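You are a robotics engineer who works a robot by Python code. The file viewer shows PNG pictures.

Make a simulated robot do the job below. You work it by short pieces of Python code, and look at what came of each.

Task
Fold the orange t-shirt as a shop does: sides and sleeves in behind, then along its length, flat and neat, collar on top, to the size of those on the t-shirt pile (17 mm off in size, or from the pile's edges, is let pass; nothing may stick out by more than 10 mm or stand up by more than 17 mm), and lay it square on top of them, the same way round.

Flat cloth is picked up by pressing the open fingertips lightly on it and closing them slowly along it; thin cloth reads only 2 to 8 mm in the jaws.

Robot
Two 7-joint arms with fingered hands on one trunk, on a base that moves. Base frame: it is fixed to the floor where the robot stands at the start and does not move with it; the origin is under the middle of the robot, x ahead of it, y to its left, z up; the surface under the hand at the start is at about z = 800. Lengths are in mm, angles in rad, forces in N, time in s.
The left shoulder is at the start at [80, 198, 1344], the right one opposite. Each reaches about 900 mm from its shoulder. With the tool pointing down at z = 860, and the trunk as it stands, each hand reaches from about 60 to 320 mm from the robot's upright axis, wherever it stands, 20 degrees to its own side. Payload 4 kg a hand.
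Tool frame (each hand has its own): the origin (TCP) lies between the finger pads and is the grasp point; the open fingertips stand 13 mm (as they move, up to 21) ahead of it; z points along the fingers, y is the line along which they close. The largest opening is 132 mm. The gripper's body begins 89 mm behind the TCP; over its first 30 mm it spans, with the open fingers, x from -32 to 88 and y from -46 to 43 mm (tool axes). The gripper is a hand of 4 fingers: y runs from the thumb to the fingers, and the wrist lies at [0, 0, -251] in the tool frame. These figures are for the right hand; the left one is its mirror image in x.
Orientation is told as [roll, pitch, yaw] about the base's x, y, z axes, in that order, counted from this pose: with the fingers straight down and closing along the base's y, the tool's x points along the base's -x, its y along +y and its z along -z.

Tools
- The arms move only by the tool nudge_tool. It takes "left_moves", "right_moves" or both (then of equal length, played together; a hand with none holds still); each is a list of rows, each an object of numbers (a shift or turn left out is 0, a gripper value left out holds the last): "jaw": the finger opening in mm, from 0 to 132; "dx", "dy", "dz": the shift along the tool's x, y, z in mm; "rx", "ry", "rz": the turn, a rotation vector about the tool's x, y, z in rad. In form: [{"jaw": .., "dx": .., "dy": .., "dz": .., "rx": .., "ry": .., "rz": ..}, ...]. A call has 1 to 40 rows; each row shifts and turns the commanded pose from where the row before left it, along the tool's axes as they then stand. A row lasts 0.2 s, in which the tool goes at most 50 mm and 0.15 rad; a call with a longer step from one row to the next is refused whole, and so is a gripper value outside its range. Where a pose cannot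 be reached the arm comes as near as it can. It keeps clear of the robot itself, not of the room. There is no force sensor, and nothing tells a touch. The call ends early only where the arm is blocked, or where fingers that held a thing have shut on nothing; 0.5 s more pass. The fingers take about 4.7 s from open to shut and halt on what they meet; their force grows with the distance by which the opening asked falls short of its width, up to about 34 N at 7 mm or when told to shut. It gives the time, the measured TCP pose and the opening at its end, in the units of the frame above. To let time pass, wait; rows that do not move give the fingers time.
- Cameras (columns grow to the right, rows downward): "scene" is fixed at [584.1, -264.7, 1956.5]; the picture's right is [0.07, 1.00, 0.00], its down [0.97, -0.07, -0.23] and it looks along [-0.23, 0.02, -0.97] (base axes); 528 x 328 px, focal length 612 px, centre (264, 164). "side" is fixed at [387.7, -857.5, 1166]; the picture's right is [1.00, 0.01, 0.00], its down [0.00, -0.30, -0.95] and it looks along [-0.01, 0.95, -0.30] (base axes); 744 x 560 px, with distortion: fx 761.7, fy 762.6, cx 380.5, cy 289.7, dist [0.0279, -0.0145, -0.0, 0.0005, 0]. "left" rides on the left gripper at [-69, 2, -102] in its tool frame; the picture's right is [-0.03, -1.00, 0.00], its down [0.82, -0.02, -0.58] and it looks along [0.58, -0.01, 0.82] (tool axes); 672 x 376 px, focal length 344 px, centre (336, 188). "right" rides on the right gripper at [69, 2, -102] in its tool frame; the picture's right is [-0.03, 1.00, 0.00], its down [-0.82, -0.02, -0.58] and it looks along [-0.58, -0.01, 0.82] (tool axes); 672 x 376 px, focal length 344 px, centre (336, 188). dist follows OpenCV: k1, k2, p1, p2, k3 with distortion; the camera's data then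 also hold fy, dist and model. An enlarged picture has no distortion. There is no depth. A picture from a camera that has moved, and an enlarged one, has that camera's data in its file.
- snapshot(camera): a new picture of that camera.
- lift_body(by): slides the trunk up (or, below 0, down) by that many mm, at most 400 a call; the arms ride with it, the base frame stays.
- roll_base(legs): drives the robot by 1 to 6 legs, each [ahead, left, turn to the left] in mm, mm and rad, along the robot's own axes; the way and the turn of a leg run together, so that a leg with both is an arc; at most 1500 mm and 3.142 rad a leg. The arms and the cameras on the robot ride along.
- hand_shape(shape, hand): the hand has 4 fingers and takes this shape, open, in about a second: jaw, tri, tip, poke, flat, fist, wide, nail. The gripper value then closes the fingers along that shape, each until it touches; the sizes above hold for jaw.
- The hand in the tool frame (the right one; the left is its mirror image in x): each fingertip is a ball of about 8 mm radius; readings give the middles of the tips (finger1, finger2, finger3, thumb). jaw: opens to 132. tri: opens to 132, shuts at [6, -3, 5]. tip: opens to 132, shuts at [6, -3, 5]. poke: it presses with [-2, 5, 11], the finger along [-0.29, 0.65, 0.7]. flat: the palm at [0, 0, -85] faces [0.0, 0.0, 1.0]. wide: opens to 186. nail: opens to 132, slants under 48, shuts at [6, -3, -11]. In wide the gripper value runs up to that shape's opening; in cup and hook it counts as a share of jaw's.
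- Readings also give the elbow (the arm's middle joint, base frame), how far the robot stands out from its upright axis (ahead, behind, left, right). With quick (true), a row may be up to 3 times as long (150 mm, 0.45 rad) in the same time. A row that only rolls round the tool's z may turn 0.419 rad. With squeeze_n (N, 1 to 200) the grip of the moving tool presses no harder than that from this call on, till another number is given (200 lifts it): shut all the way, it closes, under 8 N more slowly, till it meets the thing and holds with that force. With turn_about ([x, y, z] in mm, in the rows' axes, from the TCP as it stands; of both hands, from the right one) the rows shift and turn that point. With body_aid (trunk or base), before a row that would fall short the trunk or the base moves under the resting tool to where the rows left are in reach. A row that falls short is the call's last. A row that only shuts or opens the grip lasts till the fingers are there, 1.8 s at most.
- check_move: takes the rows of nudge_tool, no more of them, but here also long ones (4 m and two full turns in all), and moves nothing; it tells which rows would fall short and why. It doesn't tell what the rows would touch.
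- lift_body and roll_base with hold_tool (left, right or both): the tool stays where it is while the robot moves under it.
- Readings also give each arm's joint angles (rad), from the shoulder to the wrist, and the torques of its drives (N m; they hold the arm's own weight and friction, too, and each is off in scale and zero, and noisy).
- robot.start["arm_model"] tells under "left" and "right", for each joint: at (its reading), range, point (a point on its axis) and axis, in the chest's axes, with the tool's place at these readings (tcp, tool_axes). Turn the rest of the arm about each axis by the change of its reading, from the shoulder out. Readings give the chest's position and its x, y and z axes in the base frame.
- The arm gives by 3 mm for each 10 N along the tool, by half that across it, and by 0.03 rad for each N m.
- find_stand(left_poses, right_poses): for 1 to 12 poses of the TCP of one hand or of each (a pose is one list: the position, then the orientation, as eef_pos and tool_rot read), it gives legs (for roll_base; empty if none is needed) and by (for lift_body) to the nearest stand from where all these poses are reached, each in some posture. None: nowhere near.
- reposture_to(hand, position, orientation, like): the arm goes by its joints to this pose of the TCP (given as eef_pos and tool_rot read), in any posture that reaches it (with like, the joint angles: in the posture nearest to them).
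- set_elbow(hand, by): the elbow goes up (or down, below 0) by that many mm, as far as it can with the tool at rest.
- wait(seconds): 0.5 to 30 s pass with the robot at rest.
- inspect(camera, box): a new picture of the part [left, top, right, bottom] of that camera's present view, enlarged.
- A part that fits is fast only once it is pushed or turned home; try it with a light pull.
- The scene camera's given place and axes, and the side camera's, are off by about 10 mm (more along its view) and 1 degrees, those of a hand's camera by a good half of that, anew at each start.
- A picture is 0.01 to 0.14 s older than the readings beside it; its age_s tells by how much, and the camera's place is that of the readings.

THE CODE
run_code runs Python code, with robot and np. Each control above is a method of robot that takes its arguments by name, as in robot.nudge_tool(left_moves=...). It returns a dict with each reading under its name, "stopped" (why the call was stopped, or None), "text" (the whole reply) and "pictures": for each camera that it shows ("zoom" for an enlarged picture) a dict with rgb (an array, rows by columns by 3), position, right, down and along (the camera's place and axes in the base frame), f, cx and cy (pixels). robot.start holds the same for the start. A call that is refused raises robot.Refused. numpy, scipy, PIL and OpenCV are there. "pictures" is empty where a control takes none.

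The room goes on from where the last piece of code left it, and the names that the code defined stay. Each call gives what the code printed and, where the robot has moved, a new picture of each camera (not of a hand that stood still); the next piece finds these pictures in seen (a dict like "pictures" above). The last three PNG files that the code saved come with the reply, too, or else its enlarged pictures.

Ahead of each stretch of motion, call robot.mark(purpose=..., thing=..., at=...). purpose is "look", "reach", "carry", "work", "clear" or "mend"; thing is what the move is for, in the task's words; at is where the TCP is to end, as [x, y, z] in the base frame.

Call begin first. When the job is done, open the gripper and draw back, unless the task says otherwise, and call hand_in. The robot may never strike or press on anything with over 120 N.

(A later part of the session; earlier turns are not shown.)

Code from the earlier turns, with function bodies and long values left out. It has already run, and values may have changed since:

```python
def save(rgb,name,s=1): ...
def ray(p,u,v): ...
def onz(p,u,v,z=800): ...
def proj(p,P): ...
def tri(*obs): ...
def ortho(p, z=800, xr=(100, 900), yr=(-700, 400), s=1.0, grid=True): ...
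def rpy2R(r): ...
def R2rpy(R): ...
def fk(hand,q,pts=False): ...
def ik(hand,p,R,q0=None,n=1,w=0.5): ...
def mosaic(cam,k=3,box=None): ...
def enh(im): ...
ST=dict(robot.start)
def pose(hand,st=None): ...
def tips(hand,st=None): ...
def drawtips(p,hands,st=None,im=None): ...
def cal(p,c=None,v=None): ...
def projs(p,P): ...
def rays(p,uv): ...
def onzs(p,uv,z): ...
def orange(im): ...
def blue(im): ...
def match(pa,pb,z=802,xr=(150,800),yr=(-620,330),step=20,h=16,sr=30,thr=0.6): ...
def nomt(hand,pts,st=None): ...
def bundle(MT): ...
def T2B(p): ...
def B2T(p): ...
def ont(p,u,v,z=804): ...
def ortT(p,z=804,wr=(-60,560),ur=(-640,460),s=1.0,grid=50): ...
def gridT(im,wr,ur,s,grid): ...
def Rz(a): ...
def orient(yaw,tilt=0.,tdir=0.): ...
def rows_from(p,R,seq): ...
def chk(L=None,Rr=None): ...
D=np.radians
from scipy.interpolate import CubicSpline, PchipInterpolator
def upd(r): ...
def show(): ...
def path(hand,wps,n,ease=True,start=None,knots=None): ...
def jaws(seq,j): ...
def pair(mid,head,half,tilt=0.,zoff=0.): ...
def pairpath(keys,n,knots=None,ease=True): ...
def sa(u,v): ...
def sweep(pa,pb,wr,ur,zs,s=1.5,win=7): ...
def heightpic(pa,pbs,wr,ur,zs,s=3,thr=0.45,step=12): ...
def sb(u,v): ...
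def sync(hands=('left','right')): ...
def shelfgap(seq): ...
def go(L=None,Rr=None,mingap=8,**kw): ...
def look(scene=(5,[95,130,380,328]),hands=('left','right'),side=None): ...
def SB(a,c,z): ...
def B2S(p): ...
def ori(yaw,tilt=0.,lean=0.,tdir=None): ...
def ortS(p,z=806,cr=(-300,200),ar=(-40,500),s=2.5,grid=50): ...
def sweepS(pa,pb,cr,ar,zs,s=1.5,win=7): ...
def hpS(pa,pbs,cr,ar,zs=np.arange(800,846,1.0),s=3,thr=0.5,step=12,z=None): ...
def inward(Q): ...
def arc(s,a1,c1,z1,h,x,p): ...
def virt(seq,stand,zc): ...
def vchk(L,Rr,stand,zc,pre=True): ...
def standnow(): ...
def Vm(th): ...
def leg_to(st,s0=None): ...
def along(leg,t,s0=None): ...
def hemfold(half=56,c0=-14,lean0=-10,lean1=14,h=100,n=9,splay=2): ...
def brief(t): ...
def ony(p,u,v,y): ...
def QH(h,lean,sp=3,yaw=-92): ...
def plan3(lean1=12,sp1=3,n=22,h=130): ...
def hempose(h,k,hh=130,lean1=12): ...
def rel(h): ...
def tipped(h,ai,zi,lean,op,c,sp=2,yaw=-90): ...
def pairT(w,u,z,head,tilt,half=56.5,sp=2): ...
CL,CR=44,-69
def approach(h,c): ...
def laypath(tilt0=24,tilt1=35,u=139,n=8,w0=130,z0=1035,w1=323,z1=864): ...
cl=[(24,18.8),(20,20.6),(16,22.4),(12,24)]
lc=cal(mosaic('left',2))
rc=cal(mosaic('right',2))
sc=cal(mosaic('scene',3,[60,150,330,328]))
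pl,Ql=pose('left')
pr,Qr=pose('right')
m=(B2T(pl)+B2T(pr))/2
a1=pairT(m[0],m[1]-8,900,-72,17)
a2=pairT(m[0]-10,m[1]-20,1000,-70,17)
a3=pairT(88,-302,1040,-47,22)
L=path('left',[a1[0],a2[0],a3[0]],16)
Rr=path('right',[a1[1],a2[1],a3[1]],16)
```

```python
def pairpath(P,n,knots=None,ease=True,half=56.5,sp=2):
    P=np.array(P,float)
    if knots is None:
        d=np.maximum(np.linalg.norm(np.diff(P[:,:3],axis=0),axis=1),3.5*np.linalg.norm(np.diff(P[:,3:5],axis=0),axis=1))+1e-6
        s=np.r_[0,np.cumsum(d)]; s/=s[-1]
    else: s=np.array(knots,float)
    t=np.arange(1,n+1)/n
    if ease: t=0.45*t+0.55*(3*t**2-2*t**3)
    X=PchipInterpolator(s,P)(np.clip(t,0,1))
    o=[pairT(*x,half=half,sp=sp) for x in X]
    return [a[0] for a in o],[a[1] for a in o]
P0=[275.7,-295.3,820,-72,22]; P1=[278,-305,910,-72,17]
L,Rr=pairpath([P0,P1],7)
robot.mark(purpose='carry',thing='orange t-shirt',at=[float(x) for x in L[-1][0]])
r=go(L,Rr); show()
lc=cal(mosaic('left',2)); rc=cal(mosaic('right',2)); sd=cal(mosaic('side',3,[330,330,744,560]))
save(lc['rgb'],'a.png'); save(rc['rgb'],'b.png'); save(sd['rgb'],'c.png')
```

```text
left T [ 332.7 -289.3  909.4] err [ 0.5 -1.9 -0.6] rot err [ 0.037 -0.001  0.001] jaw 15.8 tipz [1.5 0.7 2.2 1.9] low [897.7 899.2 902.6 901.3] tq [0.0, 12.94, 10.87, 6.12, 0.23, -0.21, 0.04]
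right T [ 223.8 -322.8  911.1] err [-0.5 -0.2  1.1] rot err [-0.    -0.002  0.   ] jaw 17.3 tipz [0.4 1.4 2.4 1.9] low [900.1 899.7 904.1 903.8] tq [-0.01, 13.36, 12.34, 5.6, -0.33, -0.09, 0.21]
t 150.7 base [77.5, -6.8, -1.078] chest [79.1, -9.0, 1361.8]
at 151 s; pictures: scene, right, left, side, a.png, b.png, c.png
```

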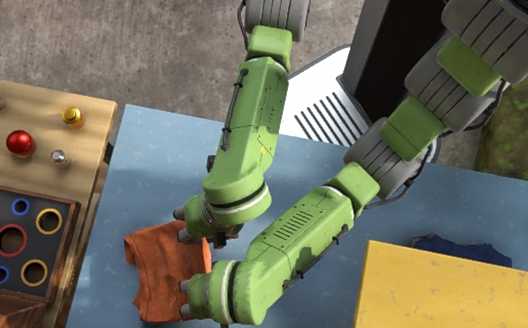

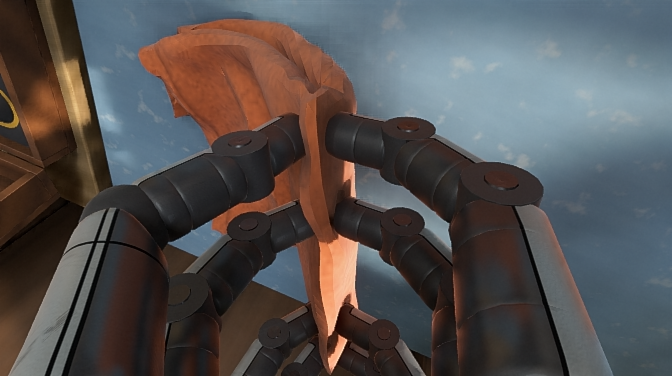

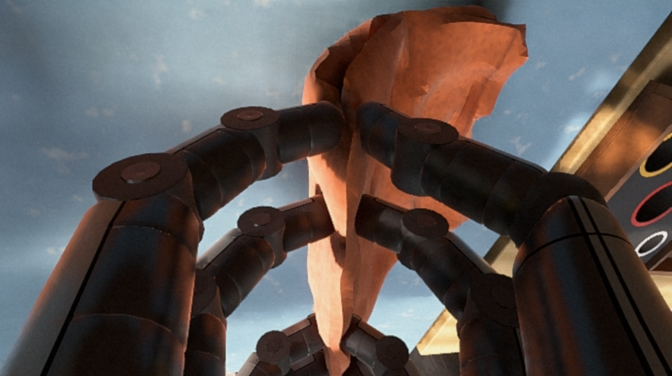

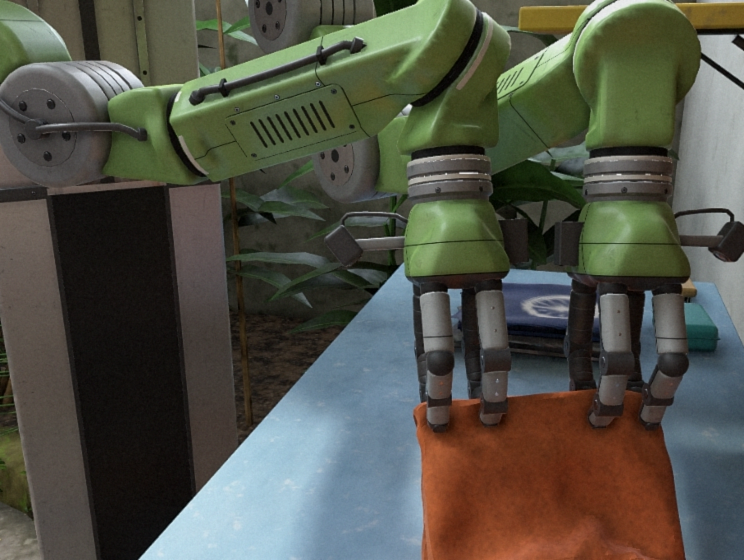

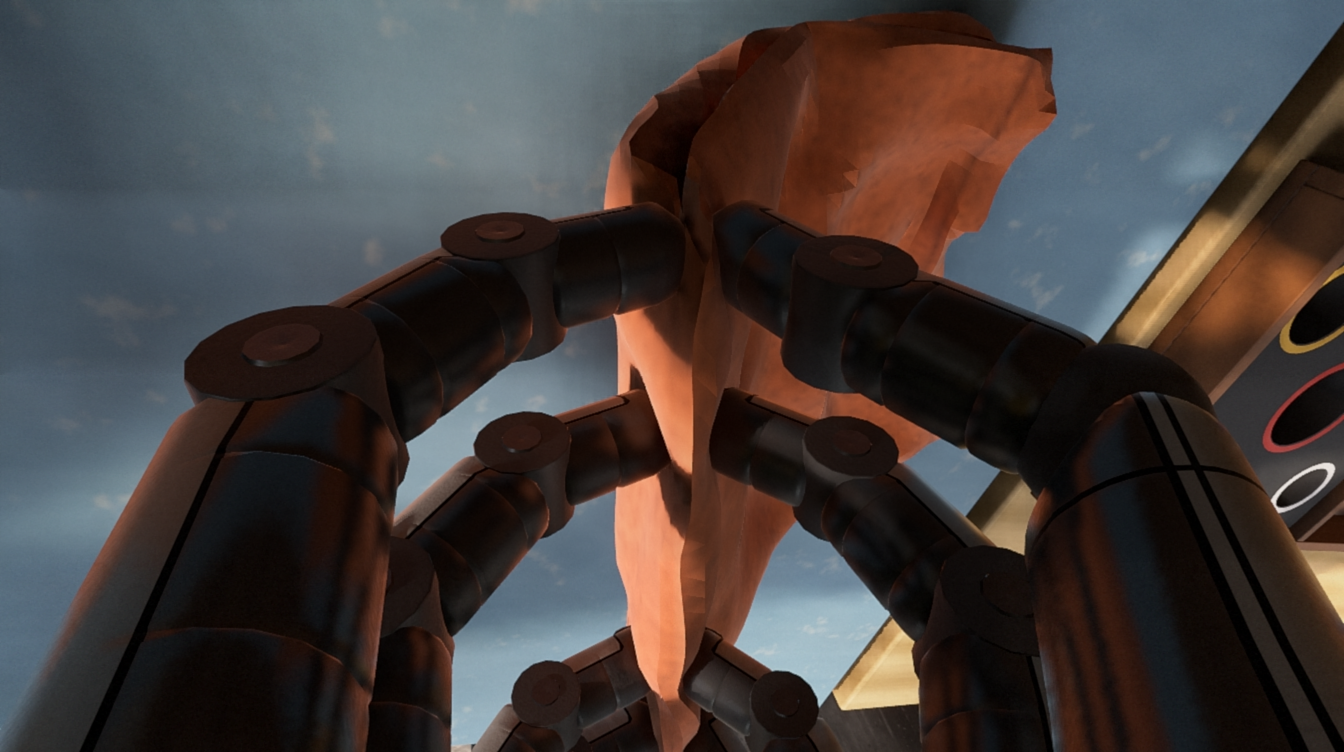

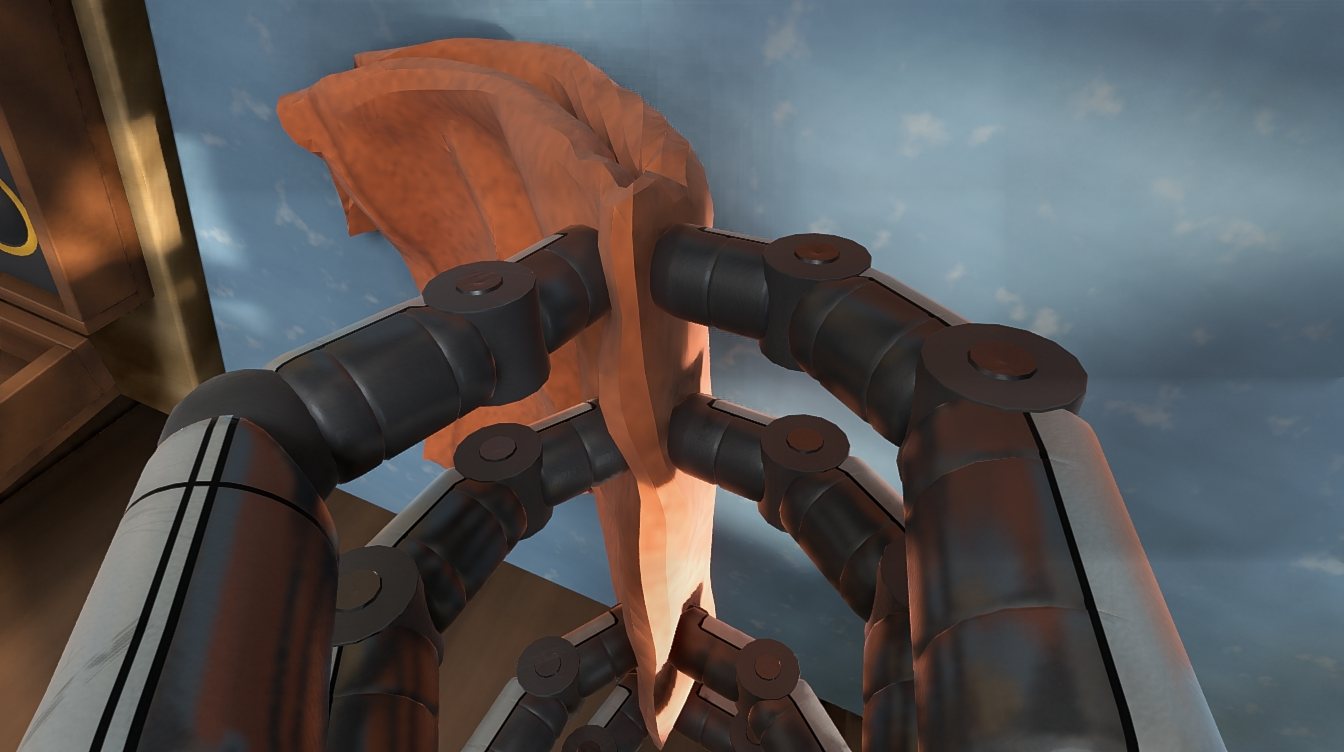

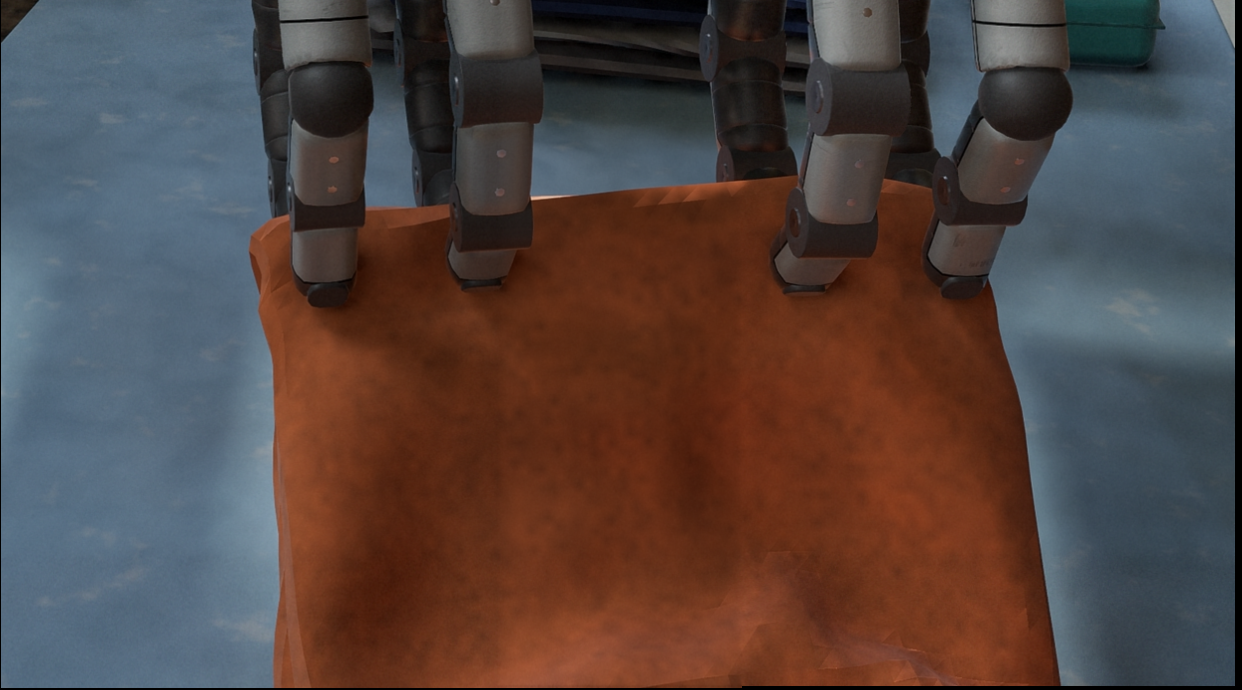

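```python
P2=[272,-312,985,-70,11]; P3=[215,-316,1045,-60,13]; P4=[88,-302,1056,-46.8,20]
L,Rr=pairpath([P1,P2,P3,P4],16)
go(L,Rr,dry=True)
s0=standnow(); print(s0)
def ride(P,s0,s1):
    d=Rz(D(s1[2]-s0[2]))[:2,:2]@(np.array(P[:2])-np.array(s0[:2]))
    return [s1[0]+d[0],s1[1]+d[1],P[2],P[3]+s1[2]-s0[2],P[4]]
st=(-262,80,0); leg=leg_to(st); print(leg)
for t in np.linspace(0,1,9):
    s1=along(leg,t); P=ride(P4,s0,s1); pp=pairT(*P)
    print(np.round(s1),np.round(P),shelfgap(pp))
Ls,Rs=pairpath([[118,139,1056,0,20],[135,139,1025,0,24],[230,139,940,0,35],[323,139,864,0,45]],10)
print(shelfgap(Ls)); print(brief(vchk(Ls,Rs,st,1362)))
```

```text
shelf gap 82
shelf gap 126
left_moves 16 26.1 0.059
right_moves 16 24.9 0.059
every row is in reach
[-215.09850111  -64.65473627  -46.76993136]
[-103.30785033272993, 117.38920472006552, 0.8162892930873312]
[-215.  -65.  -47.] [  88. -302. 1056.  -47.   20.] [142, 261]
[-214.  -45.  -41.] [ 111. -250. 1056.  -41.   20.] [91, 212]
[-215.  -26.  -35.] [ 130. -197. 1056.  -35.   20.] [50, 164]
[-219.   -6.  -29.] [ 142. -141. 1056.  -29.   20.] [34, 122]
[-224.   13.  -23.] [ 149.  -85. 1056.  -23.   20.] [35, 90]
[-231.   31.  -18.] [ 150.  -28. 1056.  -18.   20.] [41, 76]
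[-239.   48.  -12.] [ 145.   28. 1056.  -12.   20.] [52, 75]
[-250.   65.   -6.] [ 135.   84. 1056.   -6.   20.] [69, 80]
[-262.   80.    0.] [ 119.  138. 1056.   -0.   20.] [89, 89]
[90, 87, 82, 79, 82, 78, 73, 74, 80, 86]
ok
at 151 s; pictures: scene, side
```

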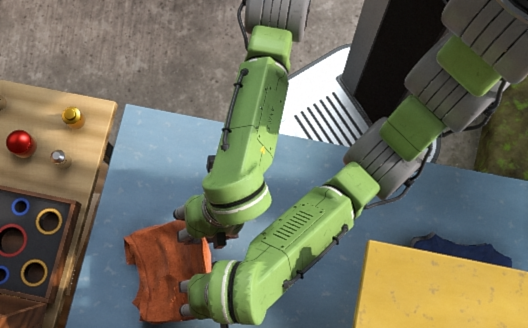

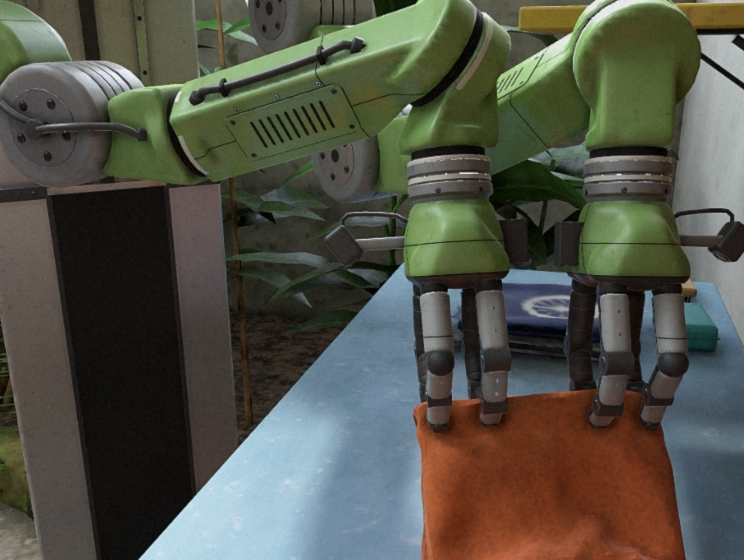

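```python
ch=np.array(ST['chest position']); print(ST['chest axes'])
hb=ST['robot x, y, heading'][2]
sh0=np.array([80,198,1344.])-np.array(robot.start['chest position']); print(sh0, robot.start['chest position'])
S_=ch+Rz(hb)@sh0
E_=np.array(ST['left_elbow']); p,R=pose('left'); W_=p-R[:,2]*251
print('shoulder',B2T(S_).round(),'elbow',B2T(E_).round(),'wrist',B2T(W_).round(),np.linalg.norm(S_-E_),np.linalg.norm(E_-W_))
l1,l2=np.linalg.norm(S_-E_),np.linalg.norm(E_-W_)
def swiv(S,W,E=None,ang=None):
    d=np.linalg.norm(W-S); n=(W-S)/d; x=(l1**2-l2**2+d*d)/(2*d); rr=np.sqrt(max(l1**2-x*x,0))
    dn=np.array([0,0,-1.]); e1=dn-n*(dn@n); e1/=np.linalg.norm(e1); e2=np.cross(n,e1)
    if E is not None: v=E-S-n*x; return np.arctan2(v@e2,v@e1)
    return S+n*x+rr*(np.cos(ang)*e1+np.sin(ang)*e2)
a0=swiv(S_,W_,E_); print(np.degrees(a0))
def segd(E,W):
    P=B2T(E+np.linspace(0,1,30)[:,None]*(W-E)); q=np.clip(P,[228,-79,1169],[600,500,1190]); return np.linalg.norm(P-q,axis=1).min()
print(segd(E_,W_))
for s in L:
    W=s[0]-s[1][:,2]*251
    print(B2T(W).round(),[round(segd(swiv(S_,W,ang=a0+D(k)),W)) for k in (-20,-10,0,10,20)])
```

```text
[[0.4748, -0.8801, -0.0023], [0.8801, 0.4748, -0.0012], [0.0022, -0.0014, 1.0]]
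[ 78.3 199.3   0.4] [1.7, -1.3, 1343.6]
shoulder [ -14.   13. 1362.] elbow [  79.  -56. 1056.] wrist [ 320. -225. 1152.] 327.5941243299812 309.70238601485477
-0.6099678208341717
93.83183832459636
[ 319. -221. 1162.] [113, 101, 89, 75, 62]
[ 320. -228. 1178.] [115, 102, 87, 72, 57]
[ 320. -236. 1196.] [118, 103, 86, 68, 51]
[ 320. -242. 1214.] [122, 104, 85, 66, 46]
[ 317. -245. 1232.] [124, 105, 85, 63, 41]
[ 306. -244. 1251.] [128, 108, 85, 62, 38]
[ 285. -241. 1271.] [133, 113, 90, 64, 38]
[ 260. -237. 1285.] [139, 120, 97, 71, 44]
[ 235. -233. 1290.] [145, 128, 106, 81, 54]
[ 210. -228. 1293.] [152, 136, 116, 91, 65]
[ 185. -222. 1294.] [161, 146, 127, 104, 79]
[ 159. -216. 1295.] [171, 157, 139, 118, 93]
[ 134. -210. 1294.] [182, 169, 153, 132, 107]
[ 111. -204. 1294.] [193, 182, 166, 145, 120]
[  92. -199. 1293.] [203, 193, 178, 157, 132]
[  77. -195. 1292.] [212, 202, 187, 167, 140]
at 151 s; pictures: none, as the robot has not moved
```

```python
robot.mark(purpose='carry',thing='orange t-shirt',at=[float(x) for x in L[-1][0]])
r=go(L,Rr); show()
print(B2T(ST['left_elbow']),B2T(ST['right_elbow']),ST['left_joint angles'],ST['right_joint angles'])
lc=cal(mosaic('left',2)); rc=cal(mosaic('right',2)); sd=cal(mosaic('side',2))
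save(lc['rgb'],'a.png'); save(rc['rgb'],'b.png'); save(sd['rgb'],'c.png')
```

```text
left T [ 131.2 -270.4 1058.6] err [ 0.1 -7.3  2.6] rot err [ 0.041  0.002 -0.001] jaw 15.5 tipz [1.5 0.7 2.2 2.5] low [1046.8 1047.7 1052.1 1050.5] tq [-0.23, 3.55, 11.34, 6.04, -0.11, -0.33, 0.08]
right T [  46.3 -340.8 1055.7] err [-0.6 -0.  -0.3] rot err [-0.001  0.002 -0.005] jaw 16.9 tipz [0.4 1.4 2.4 1.7] low [1044.5 1043.8 1049.1 1049.2] tq [-0.51, 5.68, 10.83, 4.86, -0.2, -0.32, 0.19]
t 155.1 base [77.5, -6.9, -1.078] chest [76.7, -7.8, 1367.4]
[ -22.96083675   23.87214062 1128.        ] [-259.75690437 -263.16901036 1102.        ] [-0.339, -0.85, 1.363, 1.761, 1.991, 2.594, -0.78] [-0.73, -0.496, 1.101, 1.749, 1.625, 2.847, -0.691]
at 156 s; pictures: scene, right, left, side, a.png, b.png, c.png
```

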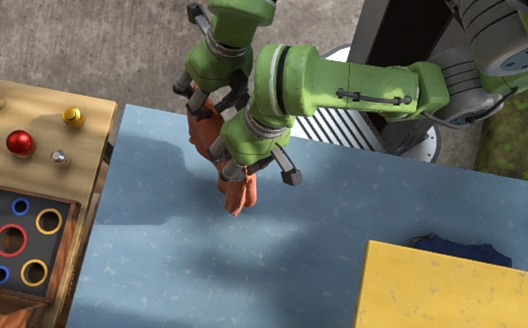

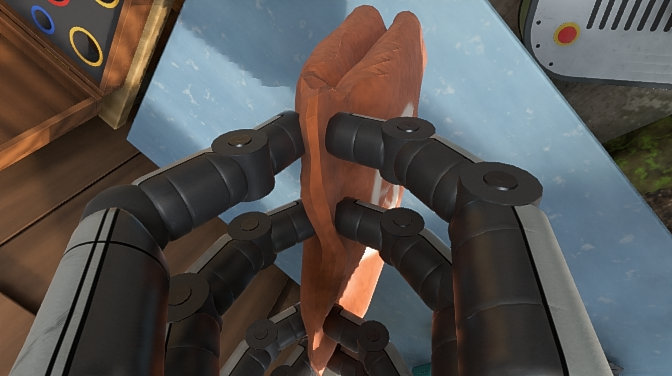

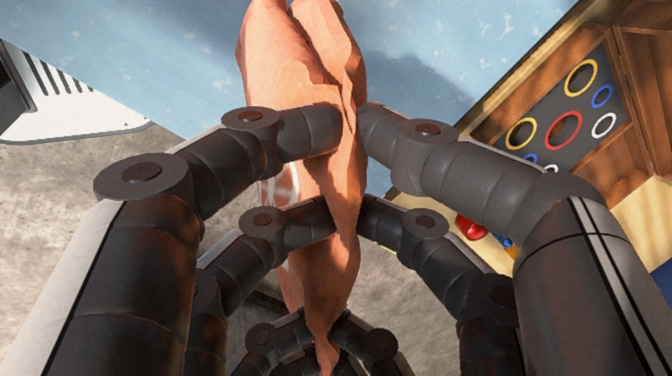

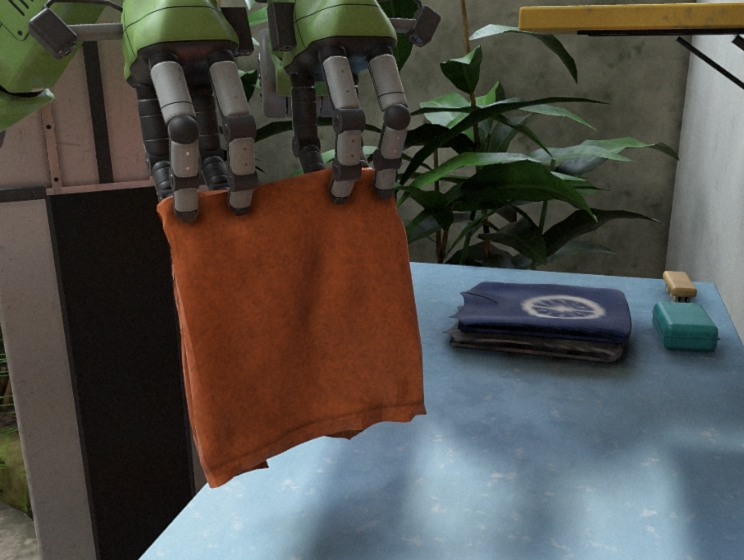

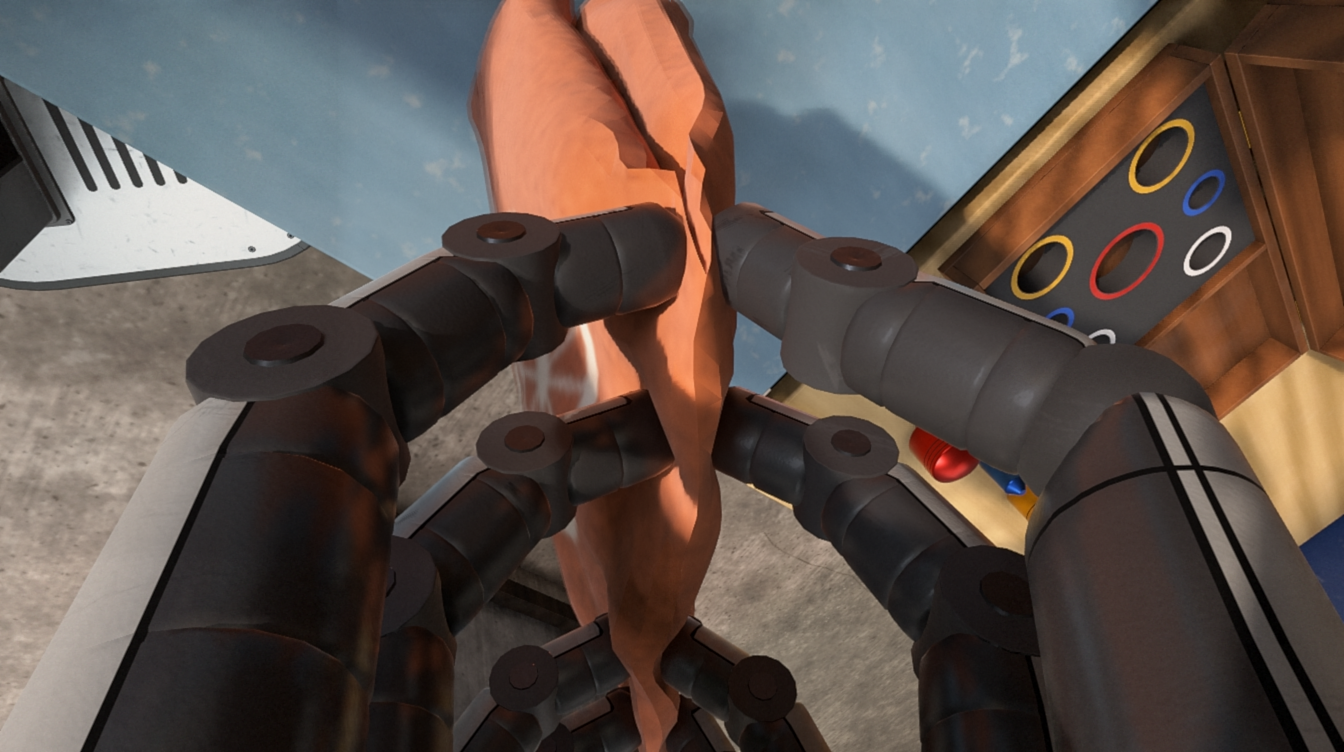

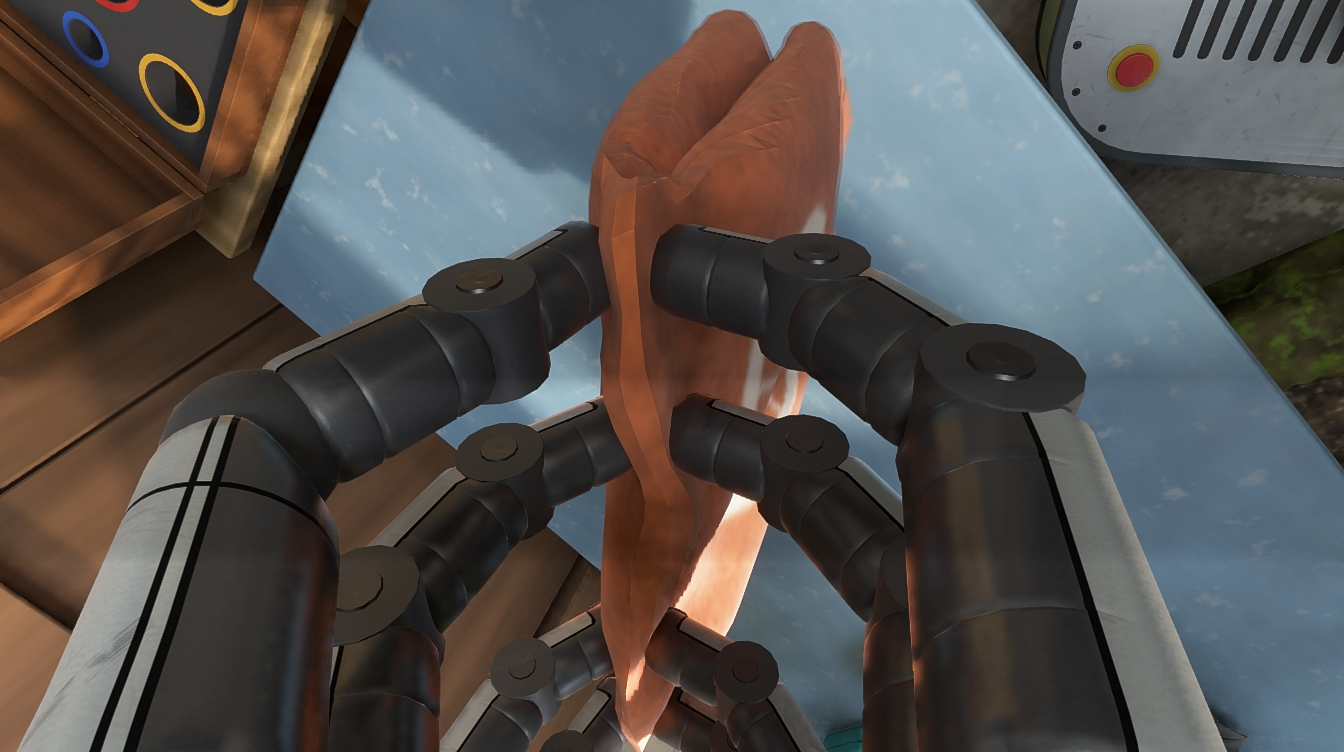

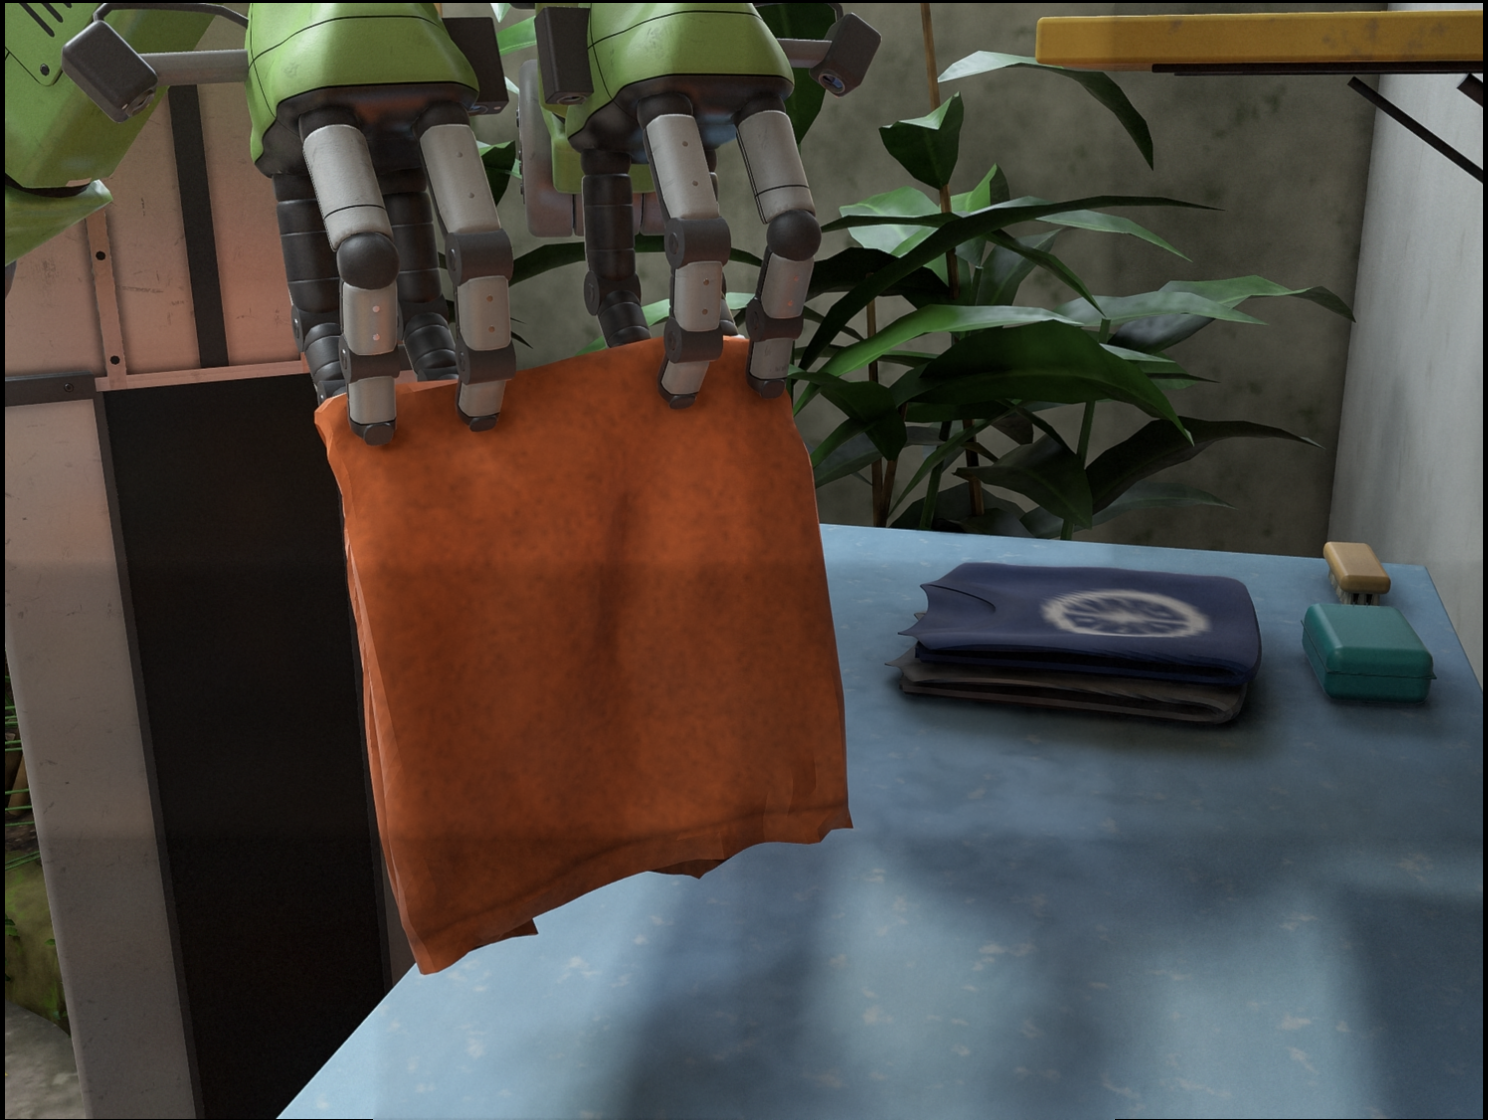

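```python
r=robot.snapshot(camera='side'); upd(r); show()
sync()
sd=cal(mosaic('side',4,[140,340,460,510])); sc=cal(mosaic('scene',5,[160,70,300,230]))
save(sd['rgb'],'a.png'); save(sc['rgb'],'b.png')
print(standnow())
```

```text
left T [ 131.2 -270.4 1058.6] err [ 0.1 -7.3  2.6] rot err [ 0.041  0.002 -0.001] jaw 15.5 tipz [1.5 0.7 2.2 2.5] low [1046.8 1047.7 1052.1 1050.5] tq [-0.23, 3.55, 11.34, 6.04, -0.11, -0.33, 0.08]
right T [  46.3 -340.8 1055.7] err [-0.6 -0.  -0.3] rot err [-0.001  0.002 -0.005] jaw 16.9 tipz [0.4 1.4 2.4 1.7] low [1044.5 1043.8 1049.1 1049.2] tq [-0.51, 5.68, 10.83, 4.86, -0.2, -0.32, 0.19]
t 155.1 base [77.5, -6.9, -1.078] chest [76.7, -7.8, 1367.4]
[-215.07262778  -64.75133115  -46.76993136]
at 156 s; pictures: a.png, b.png
```

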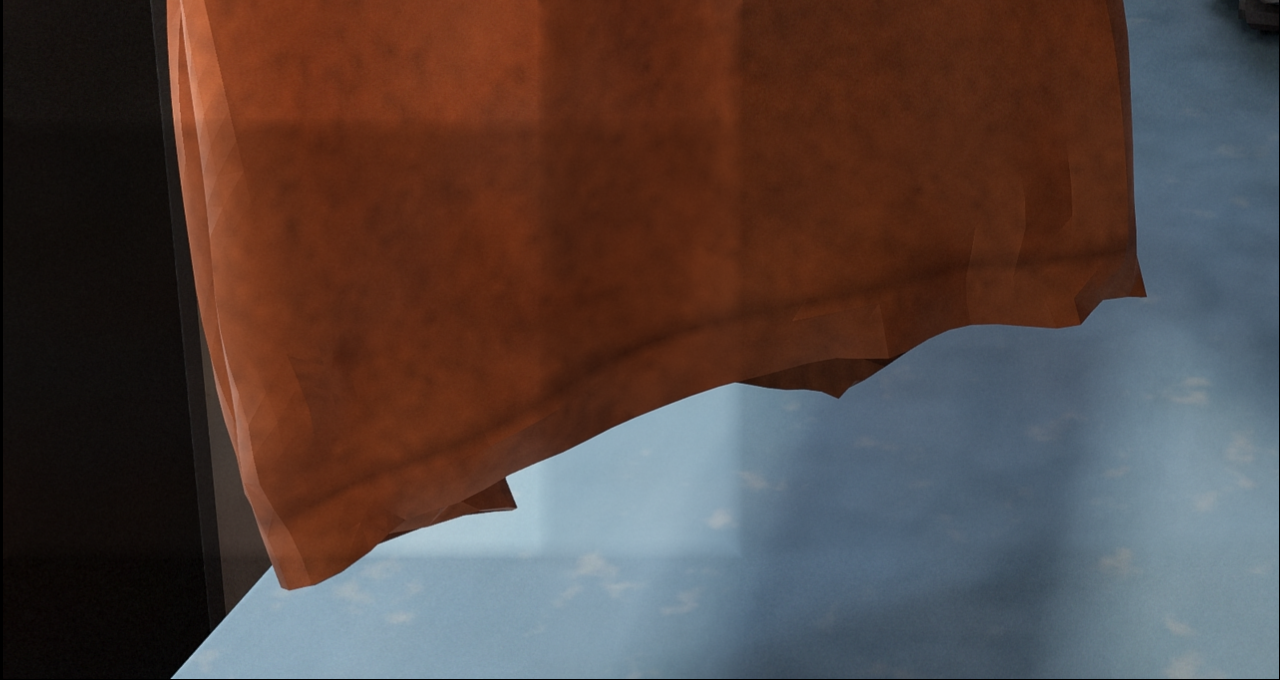

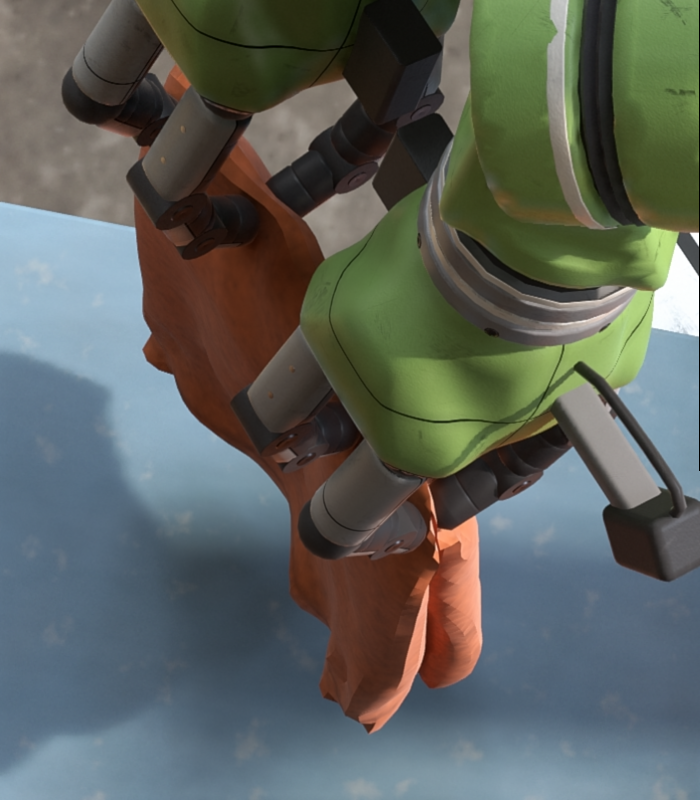

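```python
for a,b in [((1146,296),(370,733)),((287,589),(150,360)),((1081,325),(322,690))]:
    X,e=tri((sd,*a),(sc,*b)); print(B2T(X).round(1),np.round(e,1))
# in pair frame
def topair(X,P):
    d=B2T(X)-np.array(P[:3]); return np.r_[Rz(-D(P[3]))[:2,:2]@d[:2],d[2]].round(1)
for a,b in [((1146,296),(370,733)),((287,589),(150,360))]:
    print(topair(tri((sd,*a),(sc,*b))[0],P4))
for h in ('left','right'): print(topair(pose(h)[0],P4), np.degrees(np.arccos(-pose(h)[1][2,2])))
```

```text
[ 189.1 -276.5  880.5] [0. 0.]
[  62.3 -389.3  861.3] [4.3 4.3]
[ 179.1 -296.   882.9] [1.3 1.3]
[  50.6   91.2 -175.5]
[  46.   -78.5 -194.7]
[ 6.5 53.2  2.6] 17.899006995730538
[ -0.3 -57.   -0.3] 20.071739532588822
at 156 s; pictures: none, as the robot has not moved
```

```python
def sgap(s):
    # nearer to the true shapes: palm, cuff, wrist
    best=1e9
    for d,rad in [(60,62),(100,50),(130,42),(160,36),(190,40),(220,46),(251,54)]:
        P=B2T(s[0]-s[1][:,2]*d); q=np.clip(P,[228,-79,1167],[600,500,1190]); best=min(best,np.linalg.norm(P-q)-rad)
    return round(best)
for w,z in [(140,1040),(160,1025),(185,1003),(210,980),(240,950),(270,920),(300,890),(323,870)]:
    print(w,z,[(t,sgap(pairT(w,139,z,0,t)[0])) for t in (0,5,10,15,20,25,30,35,40)])
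W=[[135,139,1048,0,8],[160,139,1025,0,9],[210,139,980,0,20],[270,139,920,0,30],[323,139,870,0,32]]
for st in [(-262,80,0),(-290,80,0),(-310,80,0),(-290,100,0)]:
    P=ride(P4,standnow(),st)
    Ls,Rs=pairpath([P]+W,14)
    print(st,np.round(P),[brief(vchk(Ls,Rs,st,zc,pre=False)) for zc in (1367,1420)])
print([sgap(s) for s in Ls],shelfgap(Ls))
```

```text
140 1040 [(0, 42), (5, 51), (10, 58), (15, 62), (20, 67), (25, 73), (30, 78), (35, 83), (40, 88)]
160 1025 [(0, 27), (5, 38), (10, 46), (15, 54), (20, 61), (25, 66), (30, 71), (35, 76), (40, 81)]
185 1003 [(0, 3), (5, 20), (10, 33), (15, 44), (20, 54), (25, 63), (30, 71), (35, 77), (40, 81)]
210 980 [(0, -25), (5, -8), (10, 11), (15, 27), (20, 43), (25, 59), (30, 69), (35, 79), (40, 88)]
240 950 [(0, -46), (5, -40), (10, -22), (15, -1), (20, 18), (25, 37), (30, 55), (35, 74), (40, 91)]
270 920 [(0, -54), (5, -54), (10, -52), (15, -31), (20, -9), (25, 13), (30, 35), (35, 56), (40, 77)]
300 890 [(0, -28), (5, -27), (10, -24), (15, -19), (20, -10), (25, 6), (30, 26), (35, 47), (40, 69)]
323 870 [(0, -8), (5, -7), (10, -4), (15, 1), (20, 7), (25, 17), (30, 31), (35, 50), (40, 70)]
(-262, 80, 0) [ 118.  138. 1056.   -0.   20.] ['ok', 'ok']
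(-290, 80, 0) [  90.  138. 1056.   -0.   20.] ['ok', 'ok']
(-310, 80, 0) [  70.  138. 1056.   -0.   20.] ['ok', 'ok']
(-290, 100, 0) [  90.  158. 1056.   -0.   20.] ['ok', 'ok']
[89, 71, 55, 47, 42, 42, 43, 41, 40, 35, 31, 32, 35, 38] [99, 75, 53, 39, 31, 34, 35, 36, 34, 27, 22, 22, 25, 28]
at 156 s; pictures: scene, side
```

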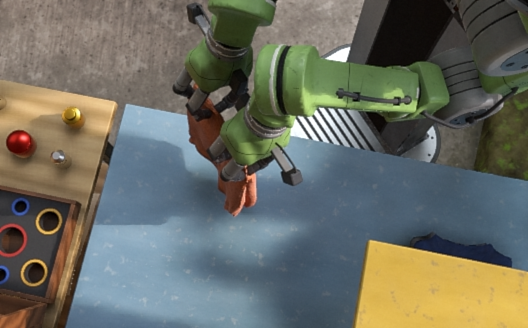

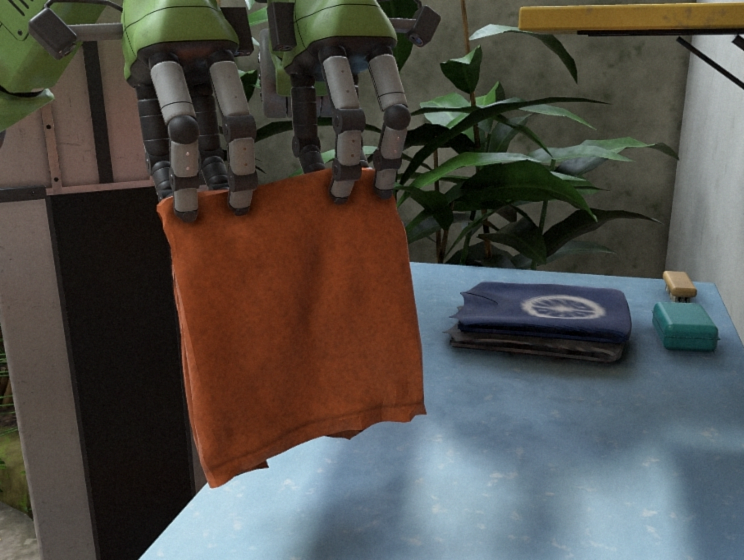

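```python
st=(-283,80,0); leg=leg_to(st); s0=standnow()
print(leg,[ (np.round(ride(P4,s0,along(leg,t))[:2]).tolist(), sgap(pairT(*ride(P4,s0,along(leg,t)))[0])) for t in np.linspace(0,1,7)])
Pn=ride(P4,s0,st)
robot.mark(purpose='carry',thing='orange t-shirt',at=[float(x) for x in pairT(*Pn)[0][0]])
r=robot.roll_base(legs=[leg]); upd(r); sync(); show(); print(standnow())
sd=cal(mosaic('side',3,[250,100,744,420])); sc=cal(mosaic('scene',4,[330,90,528,300]))
save(sd['rgb'],'a.png'); save(sc['rgb'],'b.png')
```

```text
[-123.19246236232972, 108.89877777092059, 0.8162892930873312] [([88.0, -302.0], 147), ([115.0, -231.0], 81), ([132.0, -158.0], 40), ([138.0, -83.0], 39), ([135.0, -7.0], 50), ([121.0, 67.0], 69), ([97.0, 138.0], 99)]
left T [ 104.5  189.6 1058.2] err [0. 0. 0.] rot err [0. 0. 0.] jaw 15.5 tipz [1.5 1.6 2.2 2.5] low [1046.4 1046.8 1051.6 1050.2] tq [-0.54, 3.59, 11.48, 5.67, -0.09, -0.27, 0.08]
right T [  97.2   79.5 1055.7] err [0. 0. 0.] rot err [0. 0. 0.] jaw 16.2 tipz [1.5 1.4 2.4 2.7] low [1042.9 1043.9 1049.2 1047.7] tq [-0.14, 5.15, 10.81, 4.83, -0.13, -0.21, 0.12]
t 158.5 base [47.7, 152.4, -0.266] chest [49.9, 149.0, 1367.4]
[-2.85074129e+02  8.14140538e+01 -2.45758391e-01]
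at 159 s; pictures: scene, right, left, side, a.png, b.png
```

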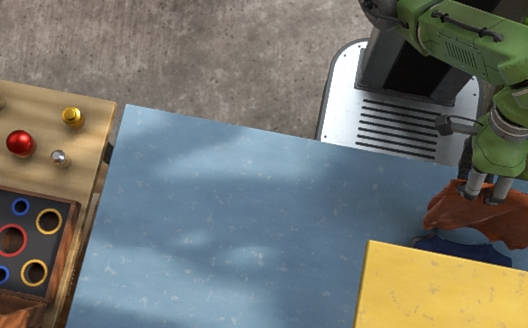

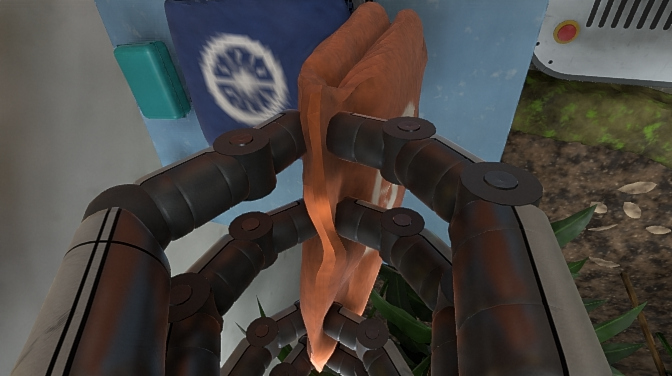

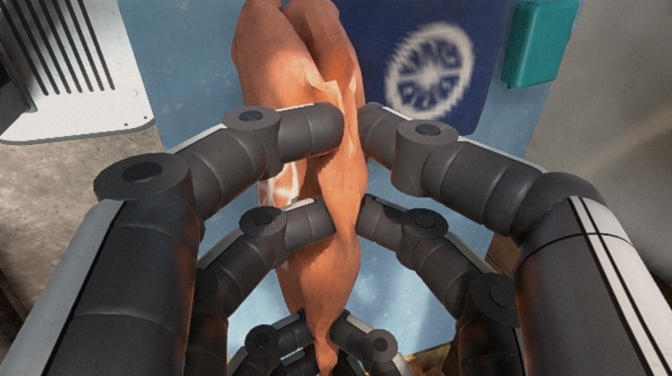

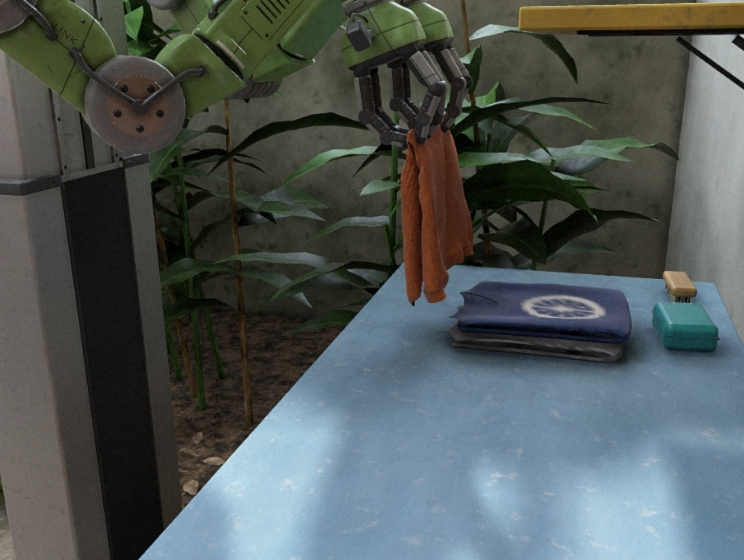

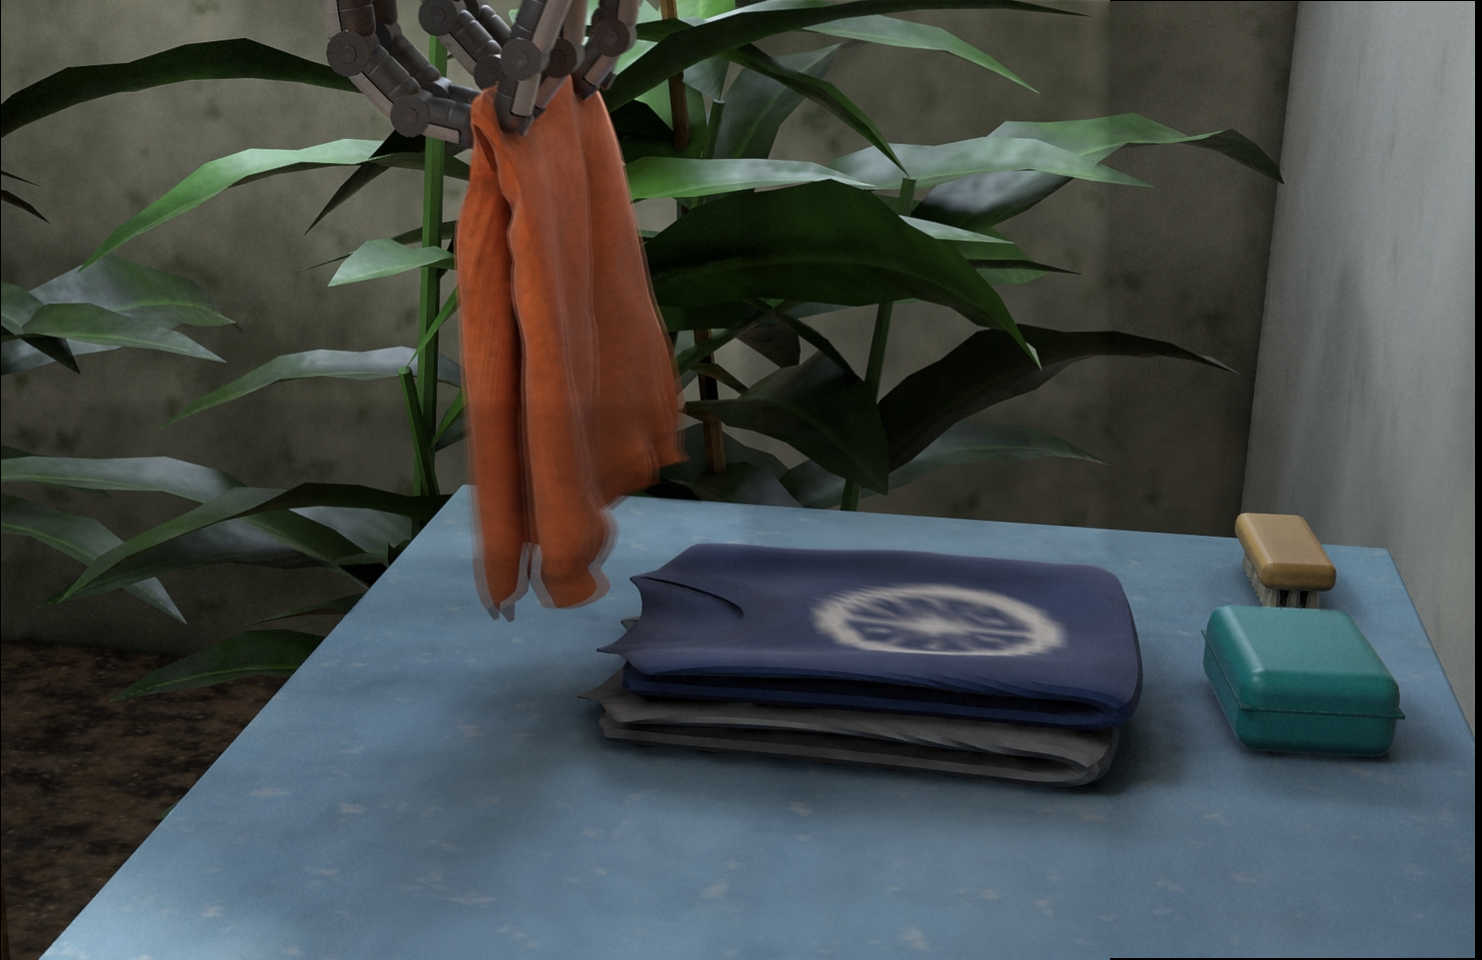

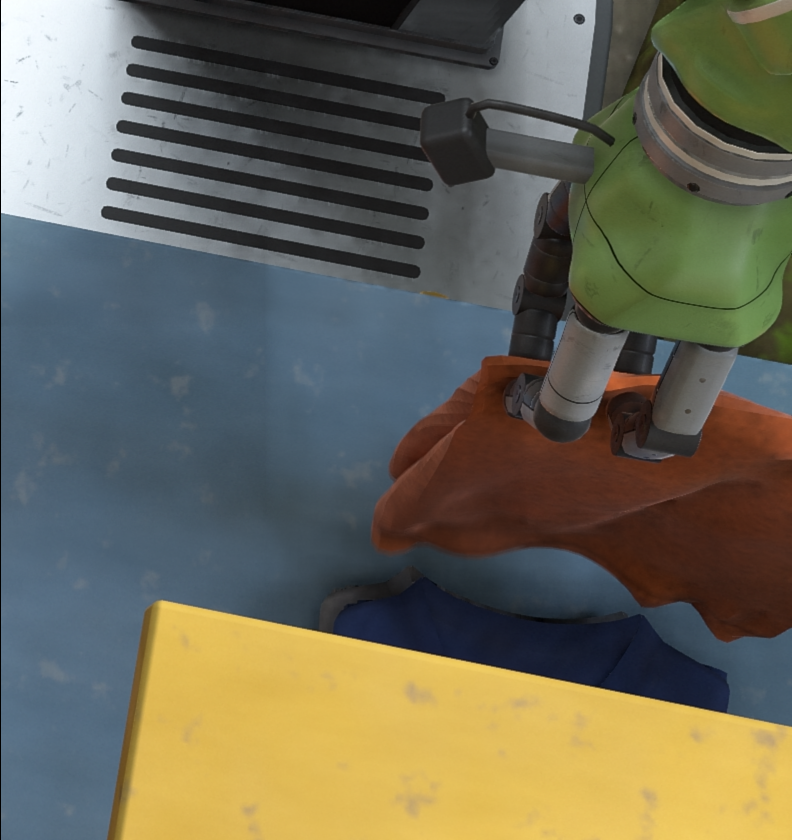

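```python
lc=cal(mosaic('left',2)); rc=cal(mosaic('right',2))
a=ortT(lc,836,(60,420),(0,290),2.2,25); b=ortT(rc,836,(60,420),(0,290),2.2,25)
save(np.hstack([a,b]),'a.png')
sd=cal(mosaic('side',4,[380,110,660,380])); sc=cal(mosaic('scene',5,[400,160,528,290]))
save(sd['rgb'],'b.png'); save(sc['rgb'],'c.png')
LP0,RP0=lc,rc
```

```text
at 160 s; pictures: a.png, b.png, c.png
```

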